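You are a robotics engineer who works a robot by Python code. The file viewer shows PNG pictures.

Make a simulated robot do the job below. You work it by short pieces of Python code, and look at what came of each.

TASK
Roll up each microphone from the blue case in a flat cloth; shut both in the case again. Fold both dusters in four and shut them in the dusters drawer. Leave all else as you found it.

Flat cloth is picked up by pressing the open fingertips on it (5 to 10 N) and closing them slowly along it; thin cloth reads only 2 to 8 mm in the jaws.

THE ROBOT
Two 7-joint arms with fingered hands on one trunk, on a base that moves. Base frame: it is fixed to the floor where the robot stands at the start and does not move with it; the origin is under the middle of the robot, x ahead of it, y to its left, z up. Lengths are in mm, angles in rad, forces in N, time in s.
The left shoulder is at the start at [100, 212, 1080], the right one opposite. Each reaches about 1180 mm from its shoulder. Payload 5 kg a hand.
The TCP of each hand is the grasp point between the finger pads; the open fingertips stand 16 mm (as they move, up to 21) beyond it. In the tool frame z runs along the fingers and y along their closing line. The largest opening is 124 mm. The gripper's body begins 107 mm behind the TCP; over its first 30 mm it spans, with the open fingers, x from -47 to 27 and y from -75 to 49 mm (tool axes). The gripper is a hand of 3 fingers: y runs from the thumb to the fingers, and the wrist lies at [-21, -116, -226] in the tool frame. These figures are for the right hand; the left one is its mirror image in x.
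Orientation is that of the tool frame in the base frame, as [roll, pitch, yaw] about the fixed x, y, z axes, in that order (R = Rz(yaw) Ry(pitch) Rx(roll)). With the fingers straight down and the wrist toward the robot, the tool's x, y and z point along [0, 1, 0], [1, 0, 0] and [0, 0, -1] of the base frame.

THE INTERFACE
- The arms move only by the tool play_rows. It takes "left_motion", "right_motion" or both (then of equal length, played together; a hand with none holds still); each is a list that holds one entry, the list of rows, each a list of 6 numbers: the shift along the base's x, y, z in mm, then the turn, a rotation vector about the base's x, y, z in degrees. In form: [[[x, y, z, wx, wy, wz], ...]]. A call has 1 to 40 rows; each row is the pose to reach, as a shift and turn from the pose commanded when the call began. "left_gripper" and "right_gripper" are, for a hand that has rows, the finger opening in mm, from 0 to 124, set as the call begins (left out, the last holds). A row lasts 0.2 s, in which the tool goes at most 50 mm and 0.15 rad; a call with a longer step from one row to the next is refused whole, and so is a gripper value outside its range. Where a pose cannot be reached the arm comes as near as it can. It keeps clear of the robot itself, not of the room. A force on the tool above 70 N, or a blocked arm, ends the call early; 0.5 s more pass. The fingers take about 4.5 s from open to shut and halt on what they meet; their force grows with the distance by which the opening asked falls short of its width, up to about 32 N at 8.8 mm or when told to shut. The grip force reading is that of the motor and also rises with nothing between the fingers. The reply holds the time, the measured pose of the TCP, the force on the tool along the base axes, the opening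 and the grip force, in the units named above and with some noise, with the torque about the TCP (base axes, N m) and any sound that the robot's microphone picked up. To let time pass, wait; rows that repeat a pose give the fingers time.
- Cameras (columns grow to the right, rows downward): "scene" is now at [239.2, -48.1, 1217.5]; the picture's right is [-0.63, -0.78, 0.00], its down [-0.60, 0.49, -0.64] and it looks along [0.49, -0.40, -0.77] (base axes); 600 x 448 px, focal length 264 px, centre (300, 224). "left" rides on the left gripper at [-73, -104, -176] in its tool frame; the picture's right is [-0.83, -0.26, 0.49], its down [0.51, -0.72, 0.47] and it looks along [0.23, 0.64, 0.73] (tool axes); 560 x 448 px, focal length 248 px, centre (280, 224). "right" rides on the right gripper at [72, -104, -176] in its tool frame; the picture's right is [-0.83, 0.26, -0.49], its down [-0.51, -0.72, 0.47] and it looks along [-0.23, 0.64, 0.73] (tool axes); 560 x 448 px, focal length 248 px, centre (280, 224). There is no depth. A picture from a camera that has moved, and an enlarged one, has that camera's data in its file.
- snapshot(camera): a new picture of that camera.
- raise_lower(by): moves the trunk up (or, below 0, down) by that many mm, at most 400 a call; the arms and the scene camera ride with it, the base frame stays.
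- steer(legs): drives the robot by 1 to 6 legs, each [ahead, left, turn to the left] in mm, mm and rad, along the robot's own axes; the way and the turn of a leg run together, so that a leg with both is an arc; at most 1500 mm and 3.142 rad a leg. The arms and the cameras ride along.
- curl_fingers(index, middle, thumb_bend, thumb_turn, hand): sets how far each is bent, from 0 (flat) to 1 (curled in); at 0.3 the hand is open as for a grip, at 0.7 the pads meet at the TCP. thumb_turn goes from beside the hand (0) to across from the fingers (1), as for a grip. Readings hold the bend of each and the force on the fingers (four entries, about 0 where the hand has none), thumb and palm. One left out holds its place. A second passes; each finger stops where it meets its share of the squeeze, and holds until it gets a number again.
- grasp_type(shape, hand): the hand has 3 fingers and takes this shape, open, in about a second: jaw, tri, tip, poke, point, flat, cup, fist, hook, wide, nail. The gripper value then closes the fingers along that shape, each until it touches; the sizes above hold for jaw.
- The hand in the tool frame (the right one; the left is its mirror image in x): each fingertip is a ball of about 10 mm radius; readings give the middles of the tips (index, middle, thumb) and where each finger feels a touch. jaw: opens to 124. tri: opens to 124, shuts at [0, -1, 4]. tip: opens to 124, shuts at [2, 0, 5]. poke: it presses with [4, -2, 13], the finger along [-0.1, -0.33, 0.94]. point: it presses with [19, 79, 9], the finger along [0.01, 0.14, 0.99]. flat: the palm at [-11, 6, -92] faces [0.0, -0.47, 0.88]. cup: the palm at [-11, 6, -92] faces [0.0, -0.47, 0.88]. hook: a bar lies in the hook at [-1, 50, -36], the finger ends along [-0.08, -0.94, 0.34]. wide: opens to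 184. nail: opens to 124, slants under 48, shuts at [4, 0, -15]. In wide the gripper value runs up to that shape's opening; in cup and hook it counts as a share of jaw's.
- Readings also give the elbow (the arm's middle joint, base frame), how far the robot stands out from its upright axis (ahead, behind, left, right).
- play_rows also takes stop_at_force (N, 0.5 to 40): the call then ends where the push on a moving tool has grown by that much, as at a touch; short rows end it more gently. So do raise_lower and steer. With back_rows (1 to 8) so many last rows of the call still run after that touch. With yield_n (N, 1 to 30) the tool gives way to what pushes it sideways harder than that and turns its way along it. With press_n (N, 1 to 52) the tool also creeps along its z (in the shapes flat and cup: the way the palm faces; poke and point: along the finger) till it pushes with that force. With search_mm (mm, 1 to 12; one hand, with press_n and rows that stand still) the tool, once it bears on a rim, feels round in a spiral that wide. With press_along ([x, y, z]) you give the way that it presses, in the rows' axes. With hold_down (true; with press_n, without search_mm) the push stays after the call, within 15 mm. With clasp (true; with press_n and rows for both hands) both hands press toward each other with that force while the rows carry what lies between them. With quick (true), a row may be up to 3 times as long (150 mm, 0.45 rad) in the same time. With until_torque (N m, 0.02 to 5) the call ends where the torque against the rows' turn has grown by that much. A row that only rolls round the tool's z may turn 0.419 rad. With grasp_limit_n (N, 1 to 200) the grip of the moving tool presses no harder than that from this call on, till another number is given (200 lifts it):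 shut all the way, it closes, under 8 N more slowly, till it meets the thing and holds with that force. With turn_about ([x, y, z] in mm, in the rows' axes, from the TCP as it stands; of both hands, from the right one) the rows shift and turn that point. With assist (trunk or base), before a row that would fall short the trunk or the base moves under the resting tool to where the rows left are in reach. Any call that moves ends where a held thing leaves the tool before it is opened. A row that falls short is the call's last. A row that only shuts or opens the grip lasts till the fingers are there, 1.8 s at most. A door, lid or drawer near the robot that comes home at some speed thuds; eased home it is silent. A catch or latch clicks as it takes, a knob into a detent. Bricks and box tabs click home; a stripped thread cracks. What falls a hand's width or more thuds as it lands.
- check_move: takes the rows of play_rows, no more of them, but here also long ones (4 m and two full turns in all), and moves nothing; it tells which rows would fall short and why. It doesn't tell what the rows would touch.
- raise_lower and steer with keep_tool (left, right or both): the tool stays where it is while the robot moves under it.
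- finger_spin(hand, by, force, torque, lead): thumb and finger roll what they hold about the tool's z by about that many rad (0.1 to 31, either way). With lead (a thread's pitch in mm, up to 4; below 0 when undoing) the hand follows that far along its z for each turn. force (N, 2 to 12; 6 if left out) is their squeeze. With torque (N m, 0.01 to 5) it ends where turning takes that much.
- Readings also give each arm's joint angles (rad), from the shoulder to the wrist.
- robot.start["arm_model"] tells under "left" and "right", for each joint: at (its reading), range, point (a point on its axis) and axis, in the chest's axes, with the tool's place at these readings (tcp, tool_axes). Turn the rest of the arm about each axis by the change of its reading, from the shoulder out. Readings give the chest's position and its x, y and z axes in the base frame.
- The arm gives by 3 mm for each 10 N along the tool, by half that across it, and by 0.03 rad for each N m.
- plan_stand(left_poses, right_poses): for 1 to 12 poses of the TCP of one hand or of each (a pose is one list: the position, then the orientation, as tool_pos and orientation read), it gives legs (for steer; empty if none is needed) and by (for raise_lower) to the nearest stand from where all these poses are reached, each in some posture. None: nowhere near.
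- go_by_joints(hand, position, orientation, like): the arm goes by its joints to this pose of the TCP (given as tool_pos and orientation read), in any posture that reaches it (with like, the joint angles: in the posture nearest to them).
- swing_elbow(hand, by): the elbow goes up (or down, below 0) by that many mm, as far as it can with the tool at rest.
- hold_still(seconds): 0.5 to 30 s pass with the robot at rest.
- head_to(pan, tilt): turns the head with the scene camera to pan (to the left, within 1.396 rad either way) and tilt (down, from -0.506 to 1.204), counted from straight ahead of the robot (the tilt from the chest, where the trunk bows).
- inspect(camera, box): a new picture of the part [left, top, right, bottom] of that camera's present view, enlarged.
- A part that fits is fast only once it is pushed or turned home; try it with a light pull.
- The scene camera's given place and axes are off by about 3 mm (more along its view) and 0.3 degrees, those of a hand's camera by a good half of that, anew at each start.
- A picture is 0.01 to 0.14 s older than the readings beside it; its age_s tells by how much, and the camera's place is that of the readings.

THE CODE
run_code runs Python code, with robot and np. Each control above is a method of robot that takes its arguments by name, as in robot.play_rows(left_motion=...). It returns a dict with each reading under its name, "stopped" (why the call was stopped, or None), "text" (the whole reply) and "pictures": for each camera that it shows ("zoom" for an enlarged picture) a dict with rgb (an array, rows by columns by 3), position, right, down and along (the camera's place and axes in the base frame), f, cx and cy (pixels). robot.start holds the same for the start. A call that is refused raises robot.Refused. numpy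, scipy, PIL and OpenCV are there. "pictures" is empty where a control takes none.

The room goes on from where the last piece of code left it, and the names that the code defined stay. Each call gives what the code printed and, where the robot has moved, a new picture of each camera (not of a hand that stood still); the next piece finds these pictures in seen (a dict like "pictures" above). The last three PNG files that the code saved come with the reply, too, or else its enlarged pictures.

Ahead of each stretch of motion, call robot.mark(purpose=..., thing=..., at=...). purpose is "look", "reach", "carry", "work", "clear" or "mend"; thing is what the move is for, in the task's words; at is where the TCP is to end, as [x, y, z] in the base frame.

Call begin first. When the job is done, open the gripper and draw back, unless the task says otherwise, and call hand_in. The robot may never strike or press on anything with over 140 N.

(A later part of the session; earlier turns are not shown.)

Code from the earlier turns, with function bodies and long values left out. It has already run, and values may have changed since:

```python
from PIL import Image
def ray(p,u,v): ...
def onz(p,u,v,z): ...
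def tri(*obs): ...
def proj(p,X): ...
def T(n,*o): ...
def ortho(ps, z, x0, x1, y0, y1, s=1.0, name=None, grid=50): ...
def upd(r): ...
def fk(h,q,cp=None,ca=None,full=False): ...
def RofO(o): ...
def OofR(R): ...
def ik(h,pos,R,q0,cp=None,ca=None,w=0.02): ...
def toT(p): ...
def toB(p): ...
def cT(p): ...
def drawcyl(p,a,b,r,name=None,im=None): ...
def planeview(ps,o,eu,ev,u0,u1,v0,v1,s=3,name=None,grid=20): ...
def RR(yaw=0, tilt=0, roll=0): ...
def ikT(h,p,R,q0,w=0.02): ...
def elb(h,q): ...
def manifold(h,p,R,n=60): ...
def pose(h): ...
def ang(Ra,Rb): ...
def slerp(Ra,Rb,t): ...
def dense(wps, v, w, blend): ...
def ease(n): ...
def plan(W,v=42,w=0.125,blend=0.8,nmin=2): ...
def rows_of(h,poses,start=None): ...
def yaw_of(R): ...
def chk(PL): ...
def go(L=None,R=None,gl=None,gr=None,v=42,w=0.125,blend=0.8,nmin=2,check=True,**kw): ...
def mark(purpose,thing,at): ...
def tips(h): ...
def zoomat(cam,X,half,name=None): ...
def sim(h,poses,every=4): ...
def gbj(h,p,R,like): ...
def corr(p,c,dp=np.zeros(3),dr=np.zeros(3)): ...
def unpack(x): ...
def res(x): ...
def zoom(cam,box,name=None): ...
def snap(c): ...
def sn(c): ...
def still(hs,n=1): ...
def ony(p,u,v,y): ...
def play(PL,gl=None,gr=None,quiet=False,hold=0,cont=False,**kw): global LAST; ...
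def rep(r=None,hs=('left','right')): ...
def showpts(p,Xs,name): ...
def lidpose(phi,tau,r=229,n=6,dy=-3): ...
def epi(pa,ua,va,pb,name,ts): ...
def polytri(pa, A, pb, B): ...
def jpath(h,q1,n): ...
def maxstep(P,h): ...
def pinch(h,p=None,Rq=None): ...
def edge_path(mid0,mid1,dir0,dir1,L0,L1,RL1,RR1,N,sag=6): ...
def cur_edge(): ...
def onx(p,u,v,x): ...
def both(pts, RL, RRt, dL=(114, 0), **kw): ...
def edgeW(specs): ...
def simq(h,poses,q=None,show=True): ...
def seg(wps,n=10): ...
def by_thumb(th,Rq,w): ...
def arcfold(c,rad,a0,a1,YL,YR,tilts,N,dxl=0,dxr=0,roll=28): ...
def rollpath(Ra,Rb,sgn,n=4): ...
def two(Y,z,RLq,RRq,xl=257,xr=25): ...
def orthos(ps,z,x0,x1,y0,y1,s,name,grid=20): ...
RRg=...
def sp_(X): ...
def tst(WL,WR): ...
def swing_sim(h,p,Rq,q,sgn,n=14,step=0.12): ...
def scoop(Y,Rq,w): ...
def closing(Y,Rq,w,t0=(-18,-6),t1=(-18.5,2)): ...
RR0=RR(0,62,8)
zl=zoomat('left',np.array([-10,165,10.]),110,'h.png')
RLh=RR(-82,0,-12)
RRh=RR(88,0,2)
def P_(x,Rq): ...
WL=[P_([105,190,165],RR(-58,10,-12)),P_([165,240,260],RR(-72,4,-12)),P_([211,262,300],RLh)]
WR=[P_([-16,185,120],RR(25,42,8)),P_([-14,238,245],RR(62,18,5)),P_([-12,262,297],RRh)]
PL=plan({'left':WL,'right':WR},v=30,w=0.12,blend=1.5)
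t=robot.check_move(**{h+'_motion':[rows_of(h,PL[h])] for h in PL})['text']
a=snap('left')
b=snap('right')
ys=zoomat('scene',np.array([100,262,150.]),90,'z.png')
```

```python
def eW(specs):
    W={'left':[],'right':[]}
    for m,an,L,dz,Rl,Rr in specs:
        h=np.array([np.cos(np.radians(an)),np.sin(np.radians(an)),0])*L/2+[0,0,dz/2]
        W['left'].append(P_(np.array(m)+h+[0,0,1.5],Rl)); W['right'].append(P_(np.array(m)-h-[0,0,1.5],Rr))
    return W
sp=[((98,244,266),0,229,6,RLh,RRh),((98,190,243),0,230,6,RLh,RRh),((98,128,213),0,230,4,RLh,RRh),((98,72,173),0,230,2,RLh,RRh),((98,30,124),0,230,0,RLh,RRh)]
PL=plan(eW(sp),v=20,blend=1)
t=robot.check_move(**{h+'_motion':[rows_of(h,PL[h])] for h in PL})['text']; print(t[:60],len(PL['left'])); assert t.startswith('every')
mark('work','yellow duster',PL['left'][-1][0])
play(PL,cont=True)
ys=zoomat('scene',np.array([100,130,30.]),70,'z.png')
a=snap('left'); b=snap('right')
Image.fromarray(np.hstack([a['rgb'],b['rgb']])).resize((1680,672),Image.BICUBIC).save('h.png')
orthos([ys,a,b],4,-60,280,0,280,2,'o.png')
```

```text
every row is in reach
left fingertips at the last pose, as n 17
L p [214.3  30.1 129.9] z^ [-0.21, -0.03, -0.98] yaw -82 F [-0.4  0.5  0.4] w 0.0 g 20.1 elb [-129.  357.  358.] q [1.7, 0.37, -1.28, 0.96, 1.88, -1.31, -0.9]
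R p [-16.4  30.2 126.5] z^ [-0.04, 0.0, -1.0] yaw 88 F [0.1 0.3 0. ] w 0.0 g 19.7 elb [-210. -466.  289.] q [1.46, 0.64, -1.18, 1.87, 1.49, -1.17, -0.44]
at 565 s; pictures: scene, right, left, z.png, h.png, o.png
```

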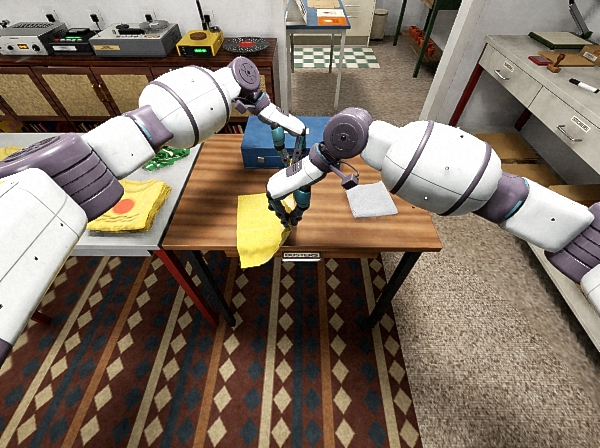

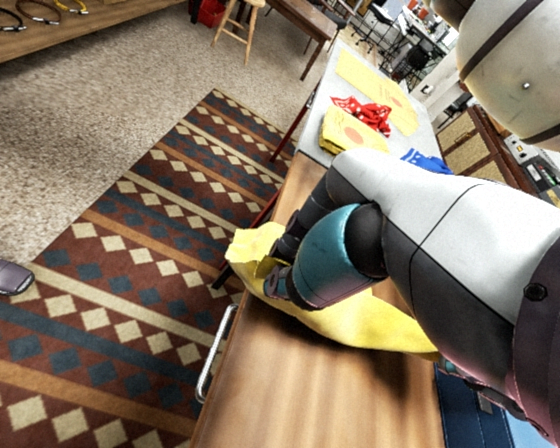

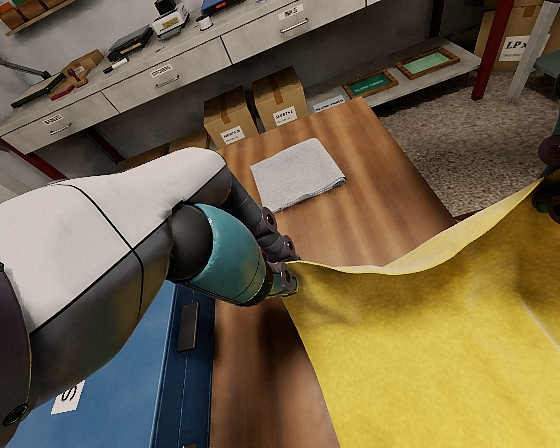

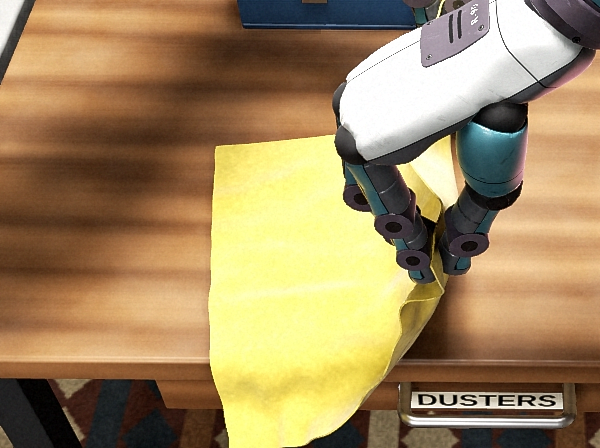

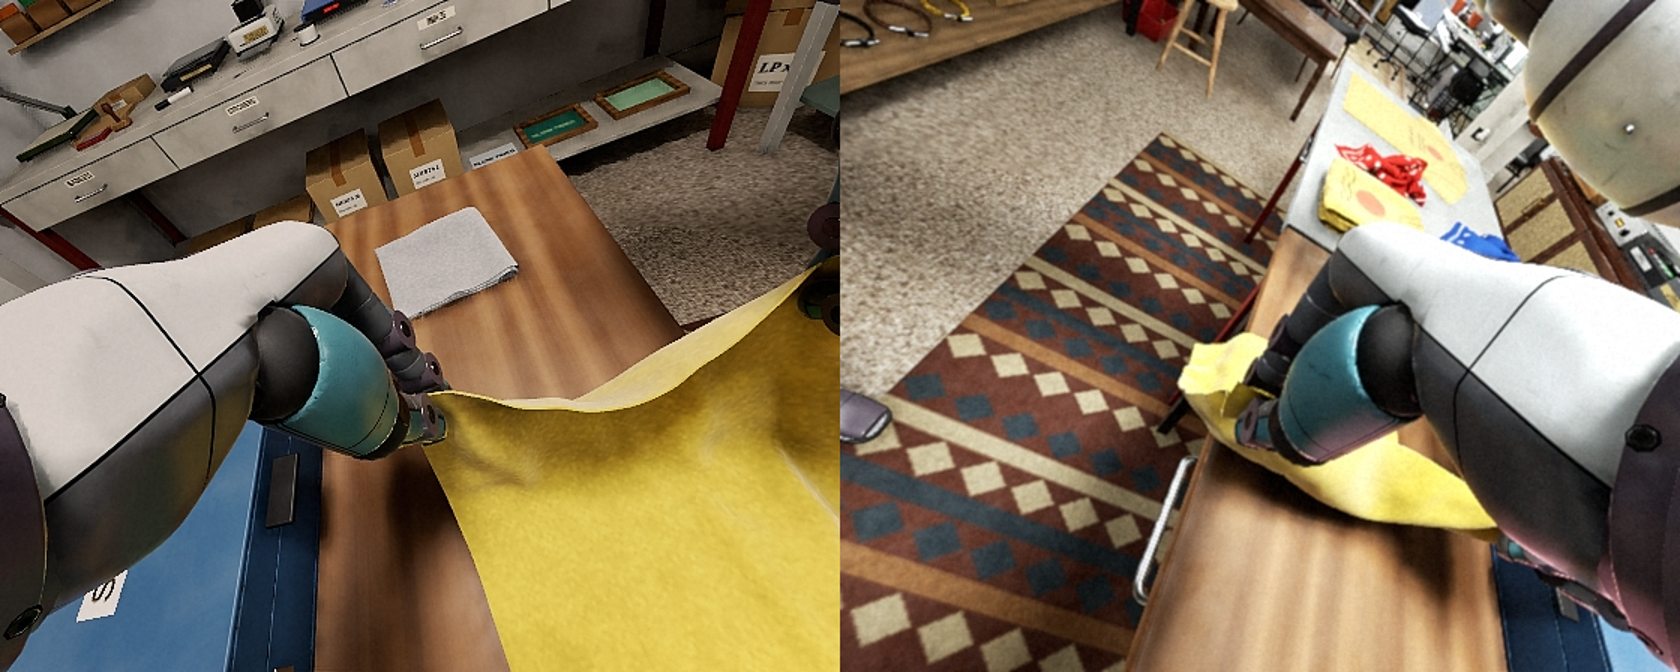

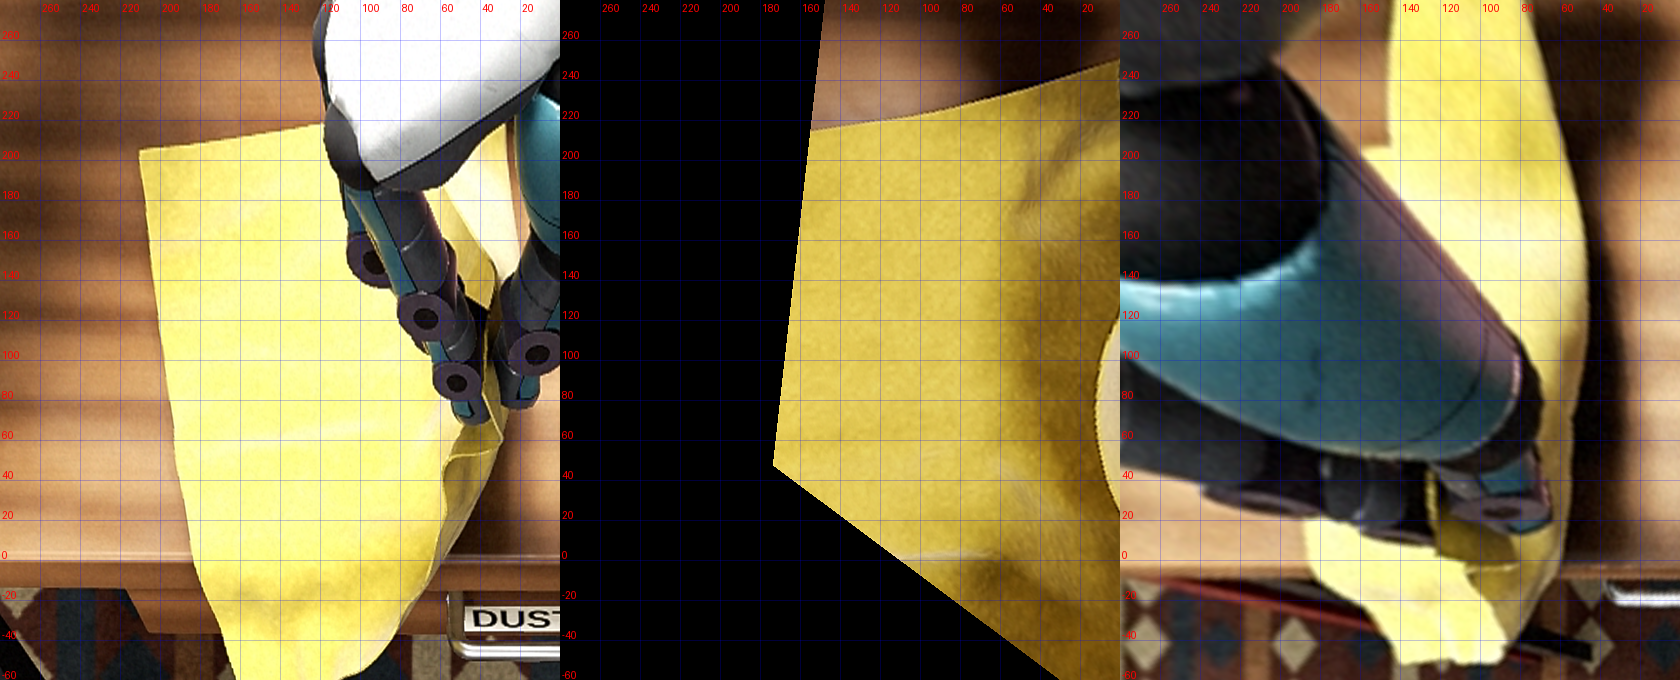

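```python
sp=[((90,62,124),5,230,0,RR(-78,3,-12),RR(92,-3,2)),((84,112,112),7,230,0,RR(-76,10,-12),RR(95,-10,2)),((79,148,82),7.5,230,0,RR(-75,16,-12),RR(97,-16,2)),((77,163,48),7.5,230,0,RR(-75,20,-12),RR(97,-20,2))]
PL=plan(eW(sp),v=22,blend=1)
simq('left',PL['left']); simq('right',PL['right'])
t=robot.check_move(**{h+'_motion':[rows_of(h,PL[h])] for h in PL})['text']; print(t[:60],len(PL['left'])); assert t.startswith('every')
mark('work','yellow duster',PL['left'][-1][0])
play(PL,cont=True)
ys=zoomat('scene',np.array([80,130,10.]),65,'z.png')
za=zoomat('left',np.array([90,150,10.]),170); zb=zoomat('right',np.array([30,120,0.]),170)
Image.fromarray(np.hstack([za['rgb'],zb['rgb']])).resize((1680,672),Image.BICUBIC).save('h.png')
orthos([ys,za,zb],5,-80,260,0,260,2,'o.png'); print(pinch('left'),pinch('right'))
```

```text
left [192. 180.  54.] [1.42, 0.63, -1.06, 1.02, 2.12, -1.21, -1.23] [-218.  471.  277.] margin 0.70 err 0.000
right [-37. 150.  51.] [1.56, 0.27, -1.42, 1.65, 1.3, -1.36, -0.34] [-137. -301.  290.] margin 0.64 err 0.000
every row is in reach
left fingertips at the last pose, as n 11
L p [191.  179.5  53.4] z^ [-0.11, -0.37, -0.92] yaw -75 F [-0.1  0.3  0.5] w 0.0 g 20.3 elb [-219.  472.  278.] q [1.42, 0.63, -1.06, 1.03, 2.12, -1.2, -1.22]
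R p [-36.7 150.4  50.6] z^ [0.01, -0.34, -0.94] yaw 97 F [-0.   0.3  0.2] w 0.0 g 20.0 elb [-137. -301.  288.] q [1.56, 0.27, -1.42, 1.65, 1.3, -1.36, -0.34]
[190.5 177.8  49.3] [-36.7 148.9  46.4]
at 571 s; pictures: scene, right, left, z.png, h.png, o.png
```

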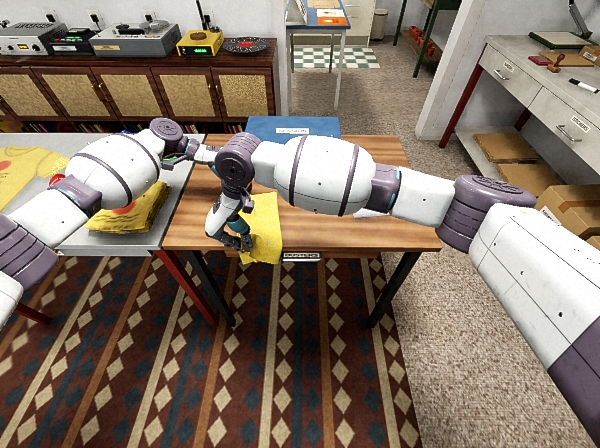

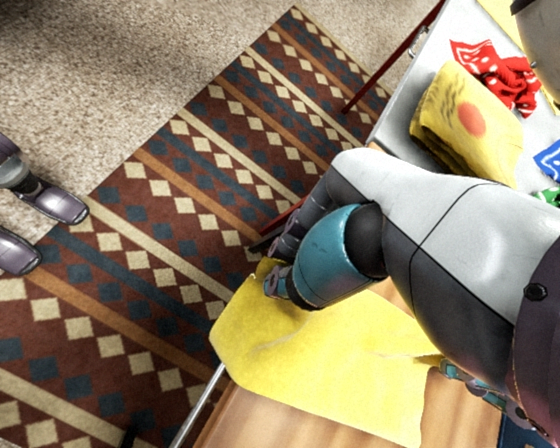

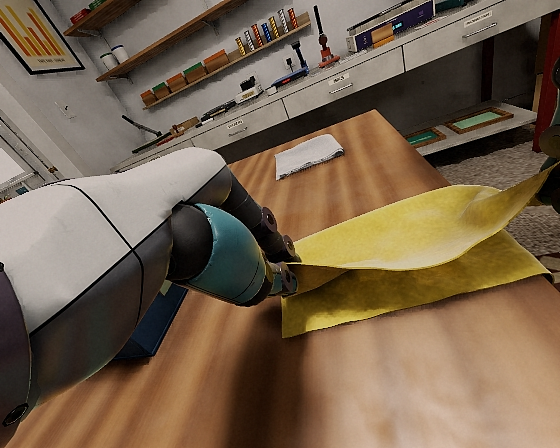

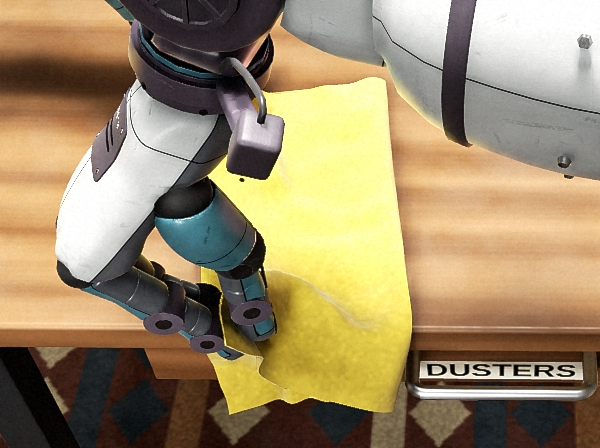

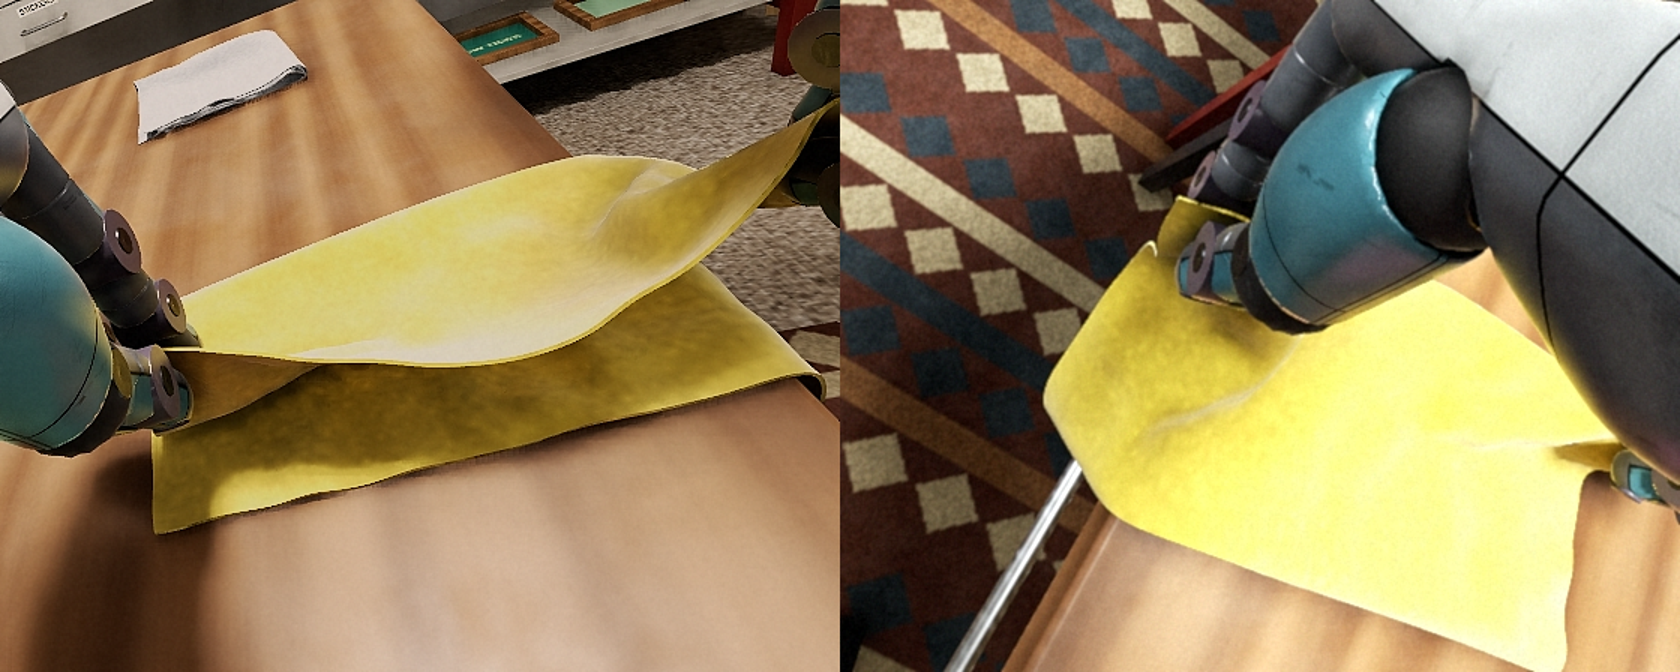

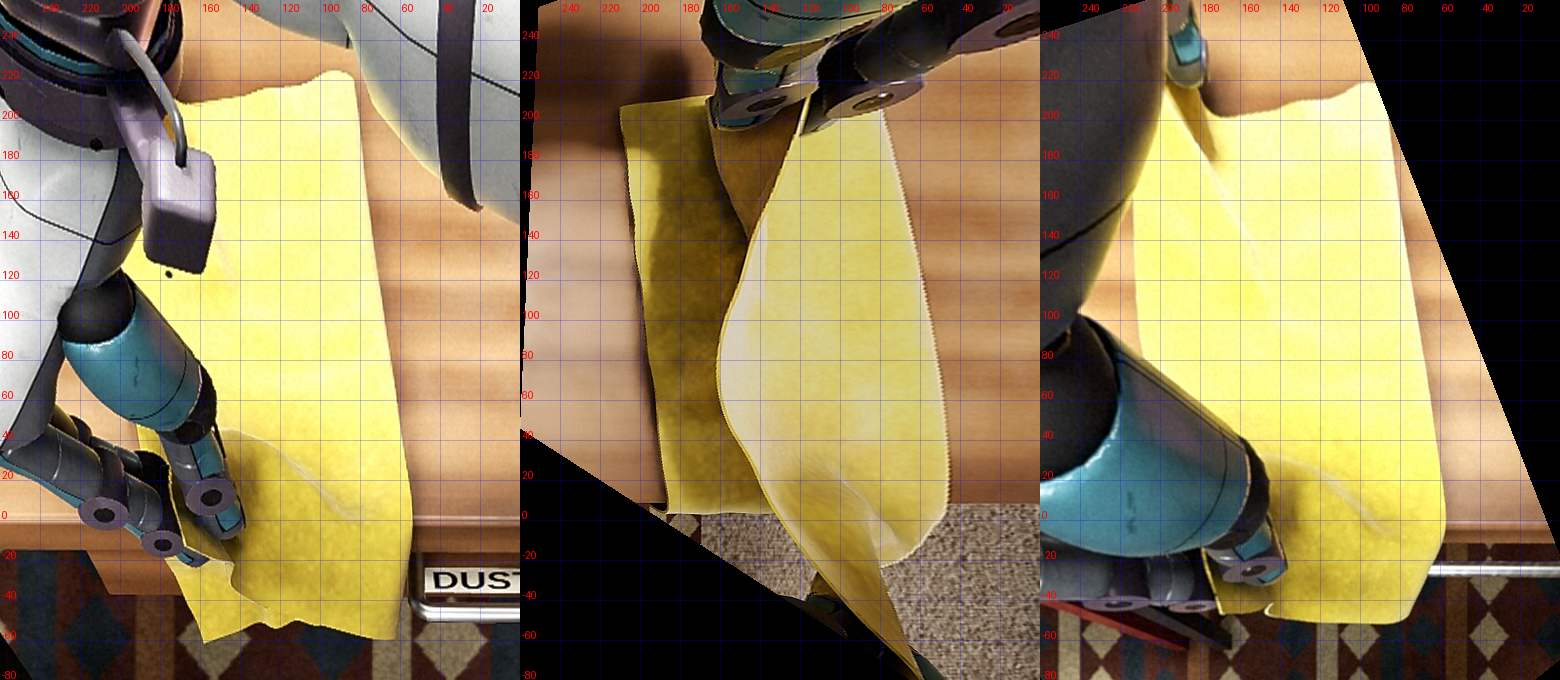

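```python
pL,RL_=pose('left'); pR,RR_=pose('right')
eL=np.array([190,188,28.5]); eR=np.array([-38,160,24.])
mark('work','yellow duster',eL)
go(L=[(eL,RL_)],R=[(eR,RR_)],v=10,nmin=3)
mark('clear','yellow duster',eL+[0,46,42])
prof=[(2,.3),(5,.7),(8,1),(11,1),(16,1),(24,1),(33,2),(41,10),(45,26),(46,42)]
PL={'left':[(eL+np.array([0.0*d,d,dz]),RL_) for d,dz in prof],
    'right':[(eR+np.array([-0.35*d,0.9*d,dz*.7]),RR_) for d,dz in prof]}
play(PL,25,25,cont=True)
ys=zoomat('scene',np.array([80,130,10.]),65,'z.png')
za=zoomat('left',np.array([90,150,10.]),170); zb=zoomat('right',np.array([30,120,0.]),170)
Image.fromarray(np.hstack([za['rgb'],zb['rgb']])).resize((1680,672),Image.BICUBIC).save('h.png')
orthos([ys,za,zb],5,-80,260,0,260,2,'o.png')
```

```text
L p [190.6 187.9  28.1] z^ [-0.12, -0.37, -0.92] yaw -75 F [0.1 0.3 0.6] w 0.0 g 20.6 elb [-220.  466.  267.] q [1.4, 0.61, -1.05, 0.98, 2.12, -1.22, -1.27]
R p [-38.9 159.7  23.8] z^ [0.01, -0.34, -0.94] yaw 97 F [0.1 0.  0.1] w 0.0 g 20.0 elb [-142. -291.  275.] q [1.52, 0.25, -1.43, 1.62, 1.26, -1.34, -0.35]
L p [189.5 233.8  70.4] z^ [-0.11, -0.37, -0.92] yaw -75 F [0. 0. 0.] w 26.1 g 0.1 elb [-228.  493.  290.] q [1.44, 0.68, -1.04, 1.0, 2.15, -1.28, -1.26]
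R p [-54.1 201.3  53.3] z^ [0.01, -0.34, -0.94] yaw 97 F [0.2 0.2 0.1] w 24.5 g 0.1 elb [-131. -257.  287.] q [1.56, 0.18, -1.43, 1.61, 1.27, -1.36, -0.28]
at 576 s; pictures: scene, right, left, z.png, h.png, o.png
```

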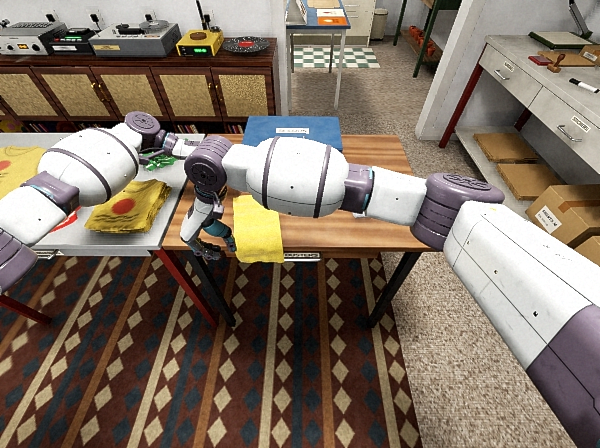

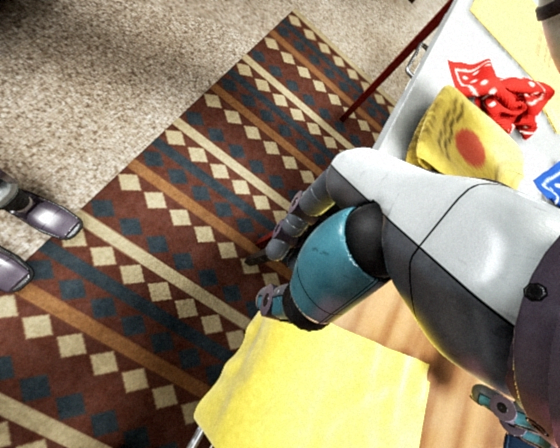

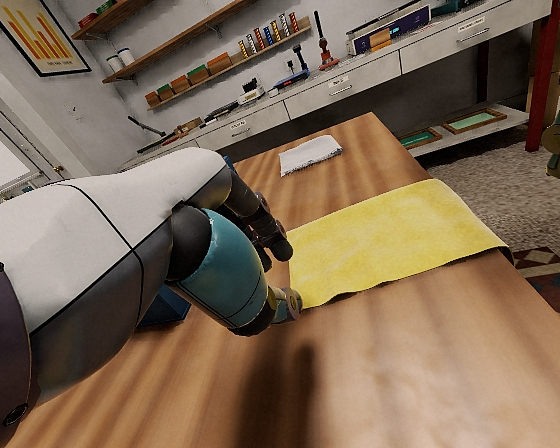

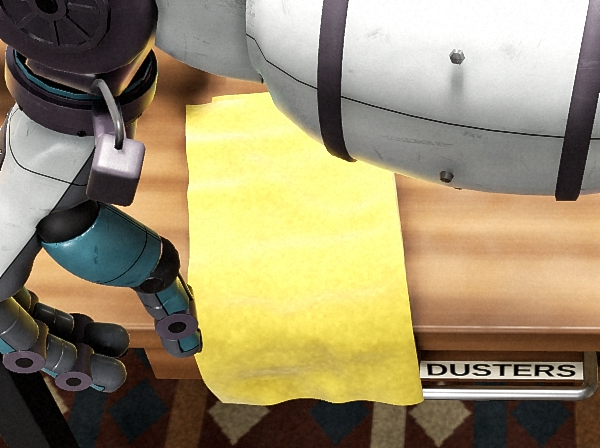

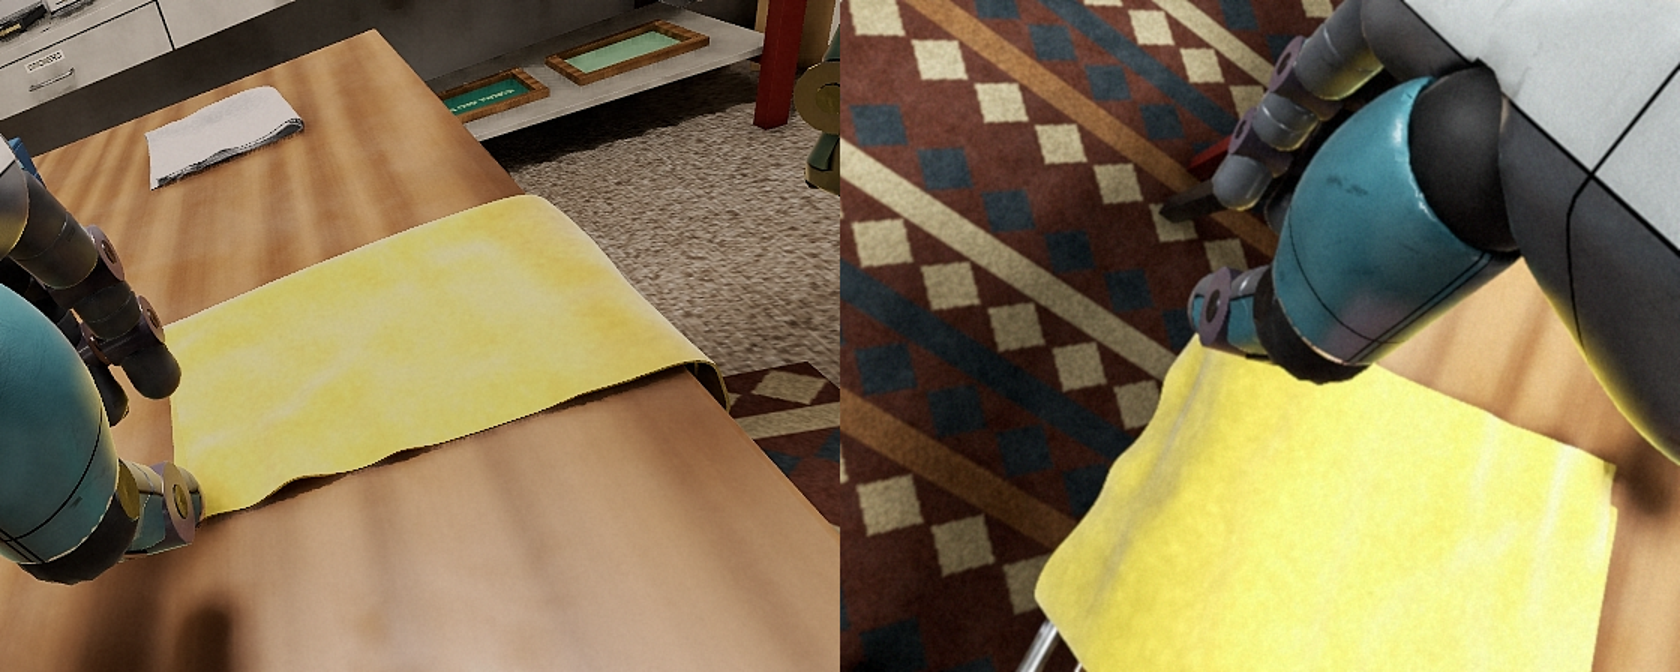

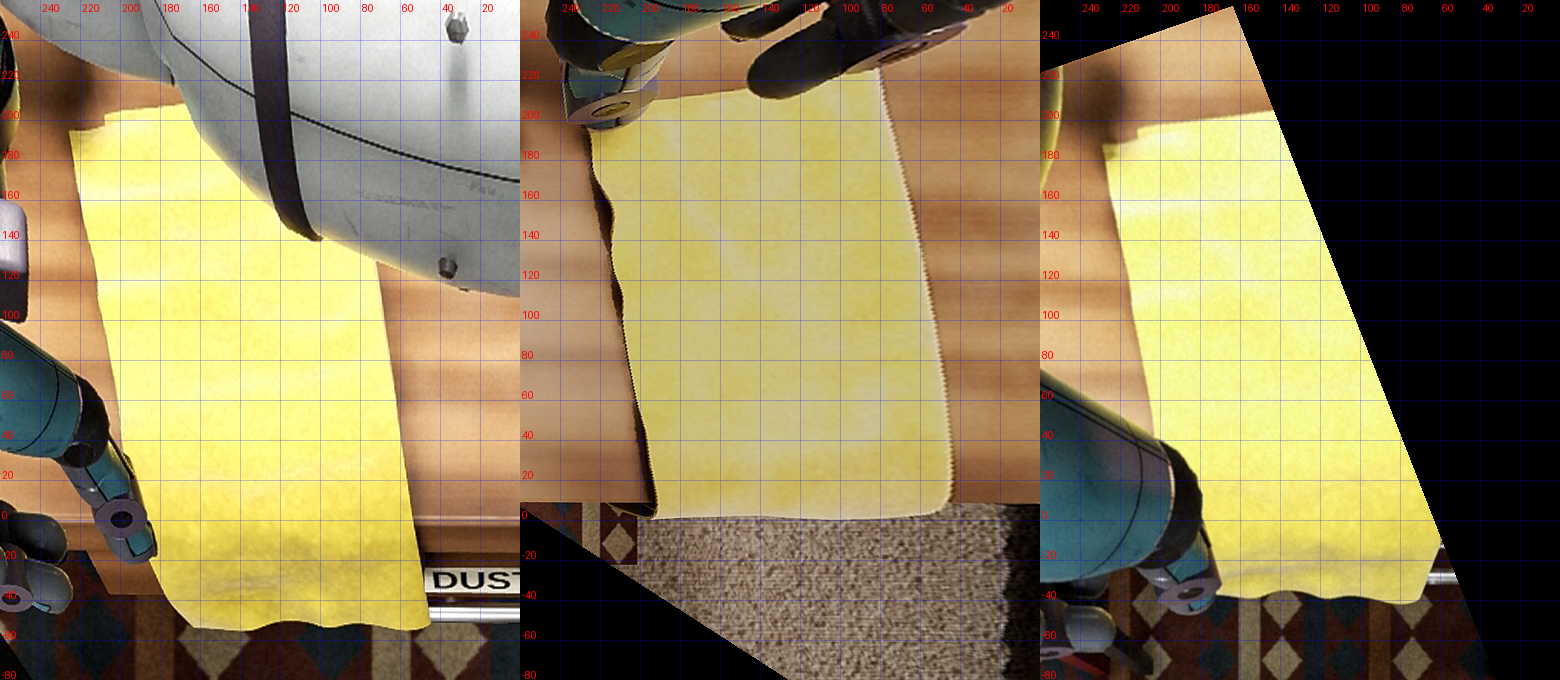

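```python
WL=[([150,190,80],RR(-35,8,-6)),([85,135,42],RR(8,0.8,0))]
WR=[([-130,150,55],RR(50,15,8)),([-125,70,15],RRg)]
PL=plan({'left':WL,'right':WR},w=0.135,blend=2)
simq('left',PL['left']); simq('right',PL['right']); print(len(PL['left']))
t=robot.check_move(**{h+'_motion':[rows_of(h,PL[h])] for h in PL})['text']; print(t[:160]); assert t.startswith('every')
mark('reach','yellow duster',[85,135,20])
play(PL,gl=100,gr=58)
ys=zoomat('scene',np.array([90,130,0.]),70,'z.png')
zl=zoomat('left',np.array([60,130,5.]),190); zr=zoomat('right',np.array([-20,120,-20.]),110)
Image.fromarray(np.hstack([zl['rgb'],zr['rgb']])).save('h.png')
orthos([ys,zl],5,-70,260,20,260,2.2,'o.png'); print(np.round(tips('left'),1))
```

```text
left [ 85. 135.  42.] [1.31, 0.74, -1.2, 1.94, 0.46, -1.41, 1.25] [-270.  515.  254.] margin 0.57 err 0.000
right [-125.   70.   15.] [-0.09, -0.03, -0.33, 2.03, -0.63, 0.23, 0.69] [-768. -186.   41.] margin 0.26 err 0.000
18
every row is in reach
left fingertips at the last pose, as now bent (base frame): [[653.0, -256.0, 840.0], [653.0, -232.0, 840.0], [607.0, -249.0, 840.0]]
right
L p [ 85.4 135.4  42.9] z^ [0.02, 0.0, -1.0] yaw 8 F [-0.1  0.3  0.3] w 101.1 g 0.0 elb [-261.  522.  277.] q [1.38, 0.76, -1.29, 1.94, 0.48, -1.38, 1.31]
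R p [-124.8   69.9   15.6] z^ [0.78, 0.47, -0.41] yaw -0 F [ 0.  -0.2 -0.8] w 54.8 g 0.0 elb [-601. -414.   45.] q [0.28, 0.5, -0.89, 2.03, -1.75, -0.62, 2.13]
[[145.3 135.   39.4]
 [141.6 159.6  38.5]
 [ 26.  127.1  37.1]]
at 581 s; pictures: scene, right, left, z.png, h.png, o.png
```

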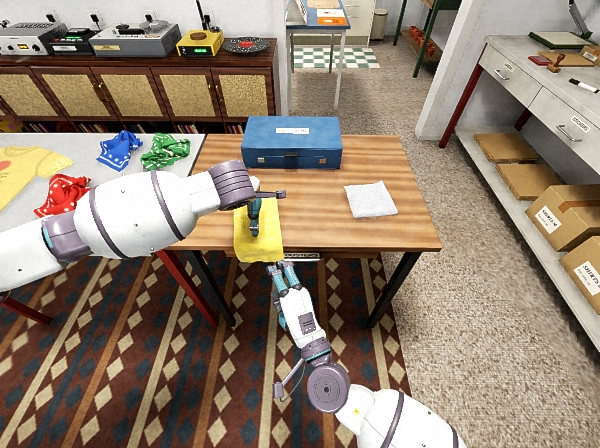

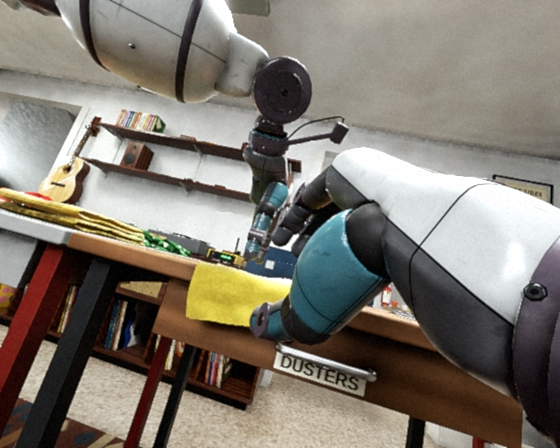

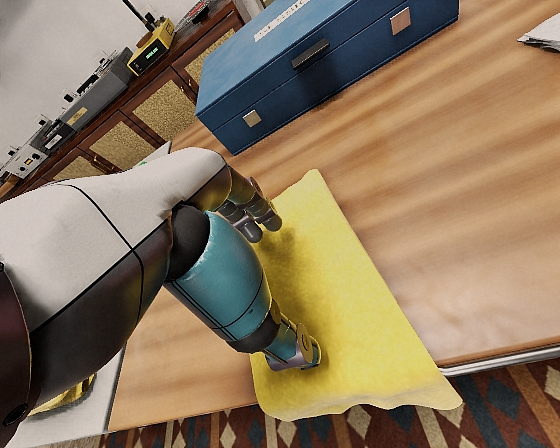

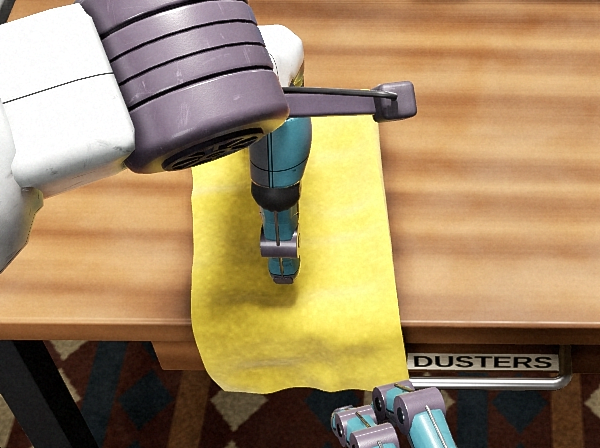

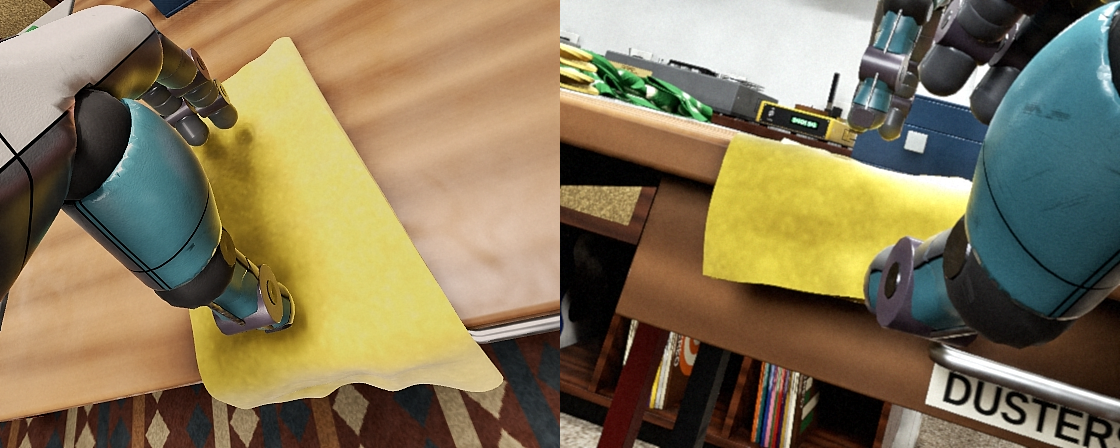

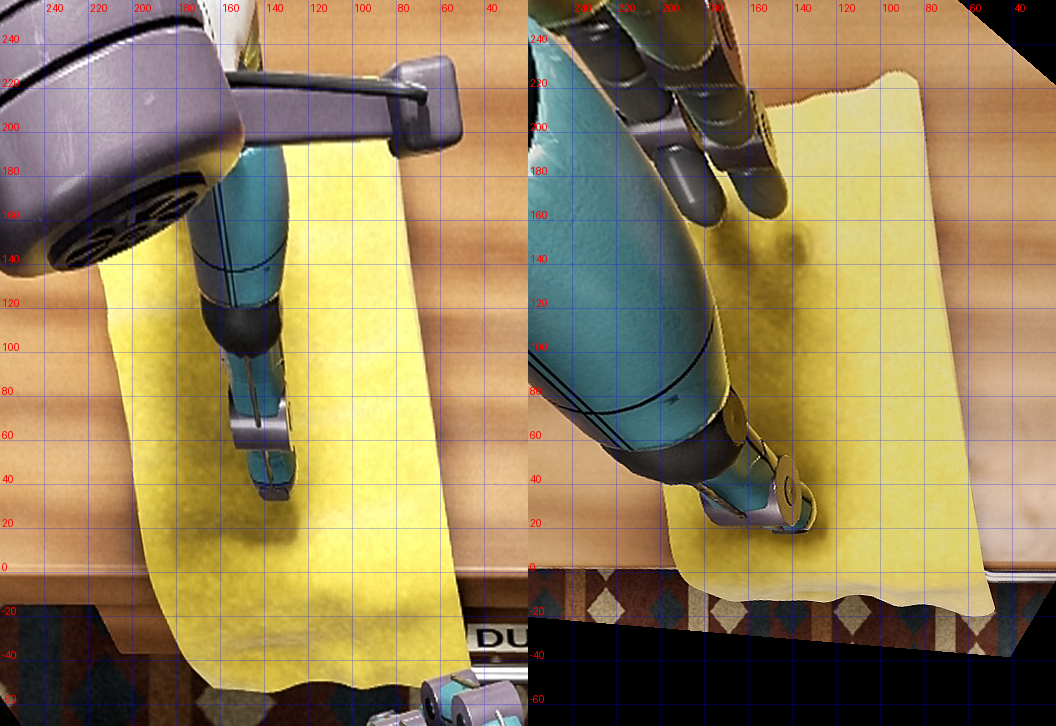

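```python
print('left corner',tri((ys,225,391),(zr,143,274)))
go(L=[([85,135,21.5],RR(8,0.3,0))],v=12)
play(still(['left'],3),press_n=3.5)
p,_=pose('left')
mark('work','yellow duster',[108,138,p[2]])
play(plan({'left':[([108,138,p[2]],RR(0.5,0.3,0))]},v=5),press_n=3.5)
ys=zoomat('scene',np.array([100,135,0.]),70,'z.png')
zl=zoomat('left',np.array([70,130,5.]),200); zr=zoomat('right',np.array([-20,135,-15.]),100)
Image.fromarray(np.hstack([zl['rgb'],zr['rgb']])).save('h.png')
orthos([ys,zl],5,-70,270,20,260,2.2,'o.png')
```

```text
left corner (array([-12.4, 181.6, -62.2]), array([1.7, 1.7]))
L p [ 84.9 135.5  20.6] z^ [0.01, 0.0, -1.0] yaw 8 F [-0.1  0.4  0. ] w 101.1 g 0.1 elb [-265.  518.  268.] q [1.36, 0.75, -1.3, 1.92, 0.47, -1.36, 1.31]
L p [ 84.6 135.4  17.9] z^ [0.01, 0.0, -1.0] yaw 8 F [-0.4  0.5  3.4] w 101.0 g 0.0 elb [-265.  517.  266.] q [1.35, 0.75, -1.3, 1.91, 0.46, -1.36, 1.31]
L p [108.1 138.2  19. ] z^ [0.0, -0.0, -1.0] yaw 0 F [-1.2  0.7  3.2] w 100.4 g 0.1 elb [-262.  521.  275.] q [1.38, 0.76, -1.3, 1.85, 0.53, -1.23, 1.15]
at 585 s; pictures: scene, left, z.png, h.png, o.png
```

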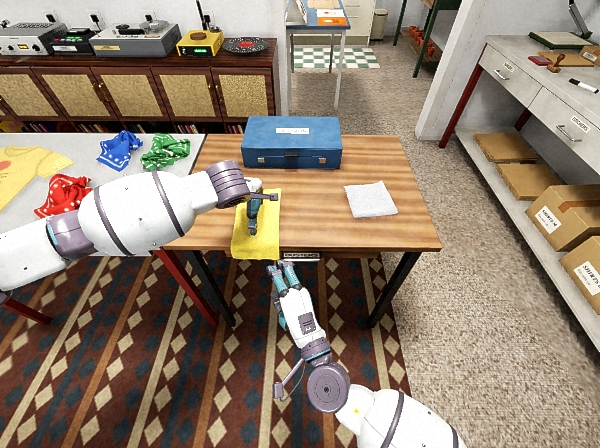

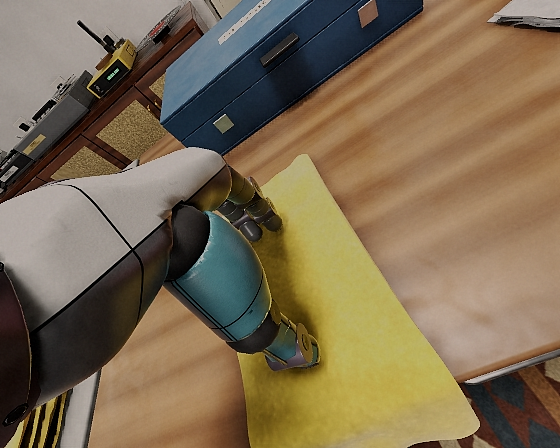

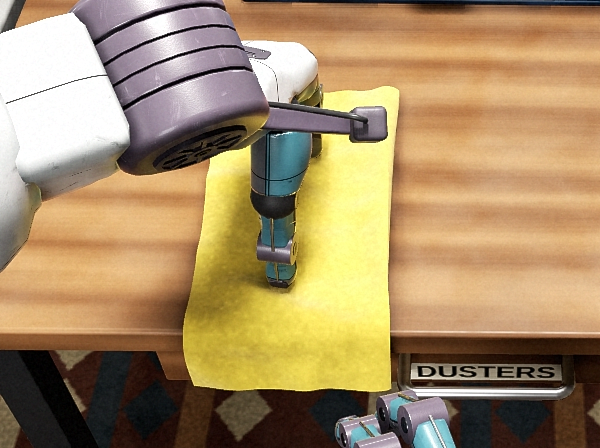

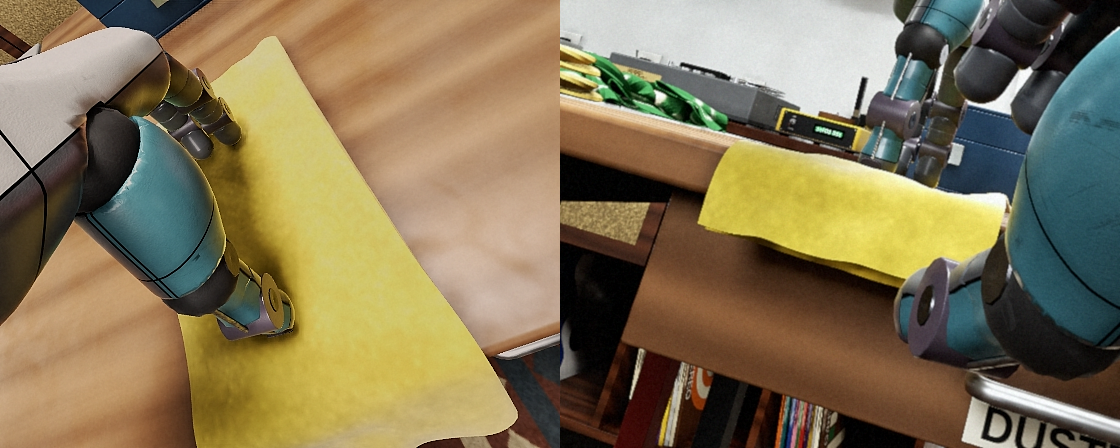

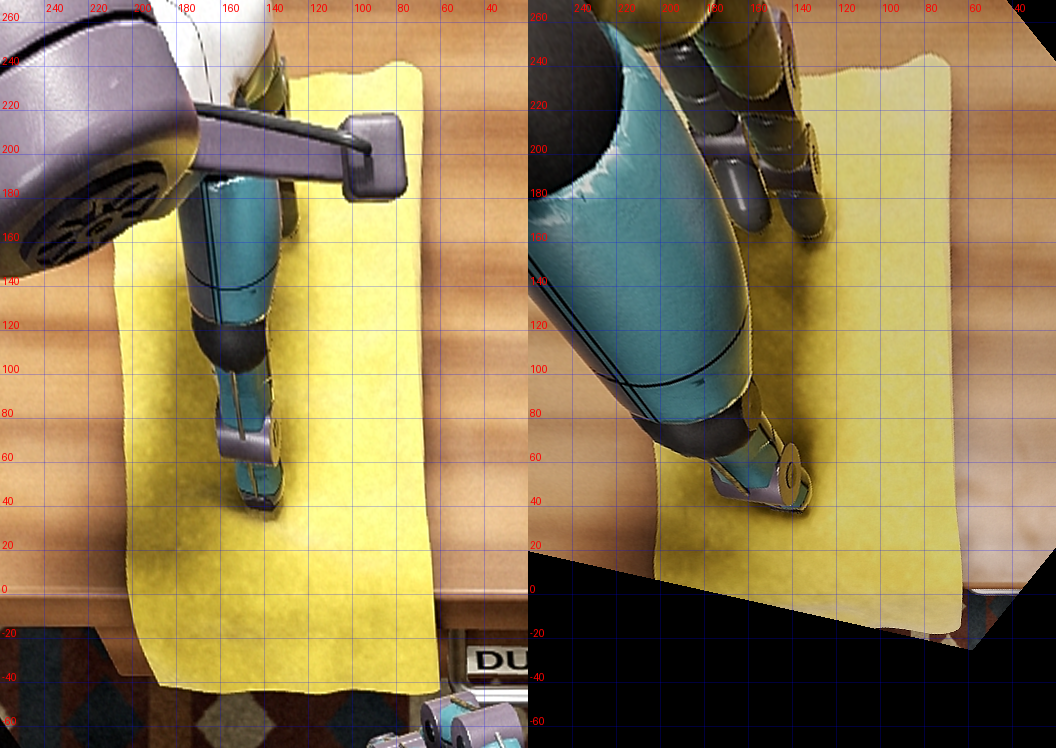

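```python
print('left corner',tri((ys,195,385),(zr,138,224)))
print(polytri(ys,[(240,389),(290,389),(340,390)],zr,[(138,224),(200,240),(270,258),(345,280)]))
print([onx(zr,u,v,-14) for u,v in[(140,229),(230,256),(335,286)]])
print(onz(zl,517,417,-15),onz(zl,517,417,-25), onz(ys,391,389,-20))
```

```text
left corner (array([-18.4, 199.4, -32.2]), array([1.7, 1.7]))
[[-21.5 166.4 -31.1   0.2]
 [-21.8 132.  -30.4   0.2]
 [-22.4  98.6 -30.6   1.2]]
[array([-14. , 201.5, -34.8]), array([-14. , 155.5, -35.4]), array([-14. , 104.2, -35.3])]
[-17.9  64.2 -15. ] [-18.9  64.  -25. ] [-28.   62.3 -20. ]
at 585 s; pictures: none, as the robot has not moved
```

```python
p,Rq=pose('left')
play(plan({'left':[([117,138,p[2]],Rq)]},v=5),press_n=3.5)
for rl in (-28,-18,-10,0):
    RLq=RR(0,62,rl)
    WL=[([105,150,70],RR(0,6,0)),([-25,180,88],RR(0,32,rl*.5)),([-70,183,25],RLq),([-5,183,-5],RLq),([-16,183,13],RLq),([25,183,88],RR(0,40,rl)),([105,183,120],RR(0,20,rl)),([180,183,90],RR(0,-2,rl)),([220,183,30],RR(0,-20,rl))]
    WR=[pose('right')]*3+[([-5,81,-5],RRg),([-16,81,13],RRg),([25,81,88],RR(0,40,28)),([105,81,120],RR(0,20,28)),([180,81,90],RR(0,-2,28)),([220,81,30],RR(0,-20,28))]
    print(rl,end=' '); simq('left',seg([pose('left')]+WL))
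    t=robot.check_move(left_motion=[rows_of('left',seg([pose('left')]+WL,4))],right_motion=[rows_of('right',seg([pose('right')]+WR,4))])['text']; print(t.split('left fingertips')[0][:250])
simq('right',seg([pose('right')]+WR))
```

```text
L p [117.  137.8  19.7] z^ [0.0, -0.0, -1.0] yaw 0 F [-0.8  0.1  2.8] w 100.7 g 0.1 elb [-259.  517.  275.] q [1.38, 0.75, -1.29, 1.83, 0.54, -1.22, 1.14]
-28 left [220. 183.  30.] [1.81, 0.7, -1.79, 1.25, 1.76, -0.73, 0.68] [-193.  499.  402.] margin 0.19 err 0.000
every row is in reach

-18 left [220. 183.  30.] [1.68, 0.67, -1.52, 1.26, 1.42, -0.97, 0.73] [-194.  486.  360.] margin 0.17 err 0.000
every row is in reach

-10 left [220. 183.  30.] [1.62, 0.63, -1.4, 1.27, 1.24, -1.12, 0.73] [-189.  470.  340.] margin 0.16 err 0.000
every row is in reach

0 left [220. 183.  30.] [1.58, 0.57, -1.3, 1.26, 1.05, -1.28, 0.69] [-181.  445.  321.] margin 0.16 err 0.000
every row is in reach

right [220.  81.  30.] [1.35, 0.27, -0.94, 1.21, 0.93, -1.18, 0.93] [-179. -307.  216.] margin 0.43 err 0.000
at 587 s; pictures: scene, left
```

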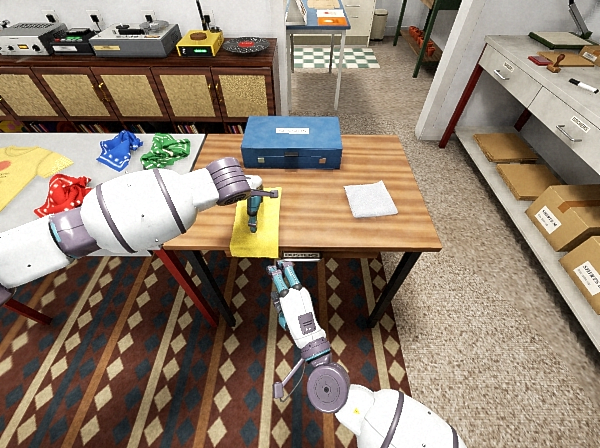

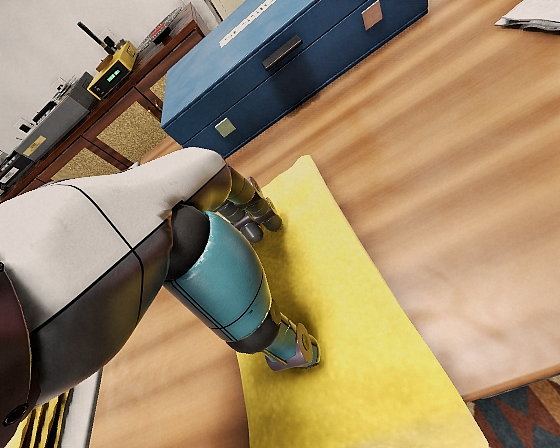

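```python
RLq=RR(0,62,-22)
WL=[([108,148,68],RR(0,5,0)),([-25,180,88],RR(0,32,-11)),([-65,183,10],RLq)]
WR=[([-65,81,10],RRg)]
PL=plan({'left':WL,'right':WR},w=0.135,blend=1.2)
t=robot.check_move(**{h+'_motion':[rows_of(h,PL[h])] for h in PL})['text']; assert t.startswith('every'),t
mark('reach','yellow duster',[-65,183,10])
play(PL,gl=58,gr=58)
zs=zoomat('scene',np.array([100,135,0.]),58,'z.png')
zl=zoomat('left',np.array([-20,130,-10.]),120); zr=zoomat('right',np.array([-20,140,-10.]),120)
Image.fromarray(np.hstack([zl['rgb'],zr['rgb']])).save('h.png')
orthos([zs],5,-60,280,30,240,2.4,'o.png')
```

```text
L p [-64.5 182.4   8.2] z^ [0.82, -0.37, -0.44] yaw 0 F [ 0.1 -0.1  0.4] w 57.8 g 0.1 elb [-495.  614.  224.] q [0.66, 1.06, -1.24, 2.01, -1.57, -0.98, 2.48]
R p [-64.2  81.1   9.5] z^ [0.78, 0.47, -0.41] yaw -0 F [-0.2 -0.7 -0.8] w 54.8 g 0.0 elb [-559. -391.   34.] q [0.38, 0.45, -0.87, 1.93, -1.71, -0.57, 2.14]
at 589 s; pictures: scene, right, left, z.png, h.png, o.png
```

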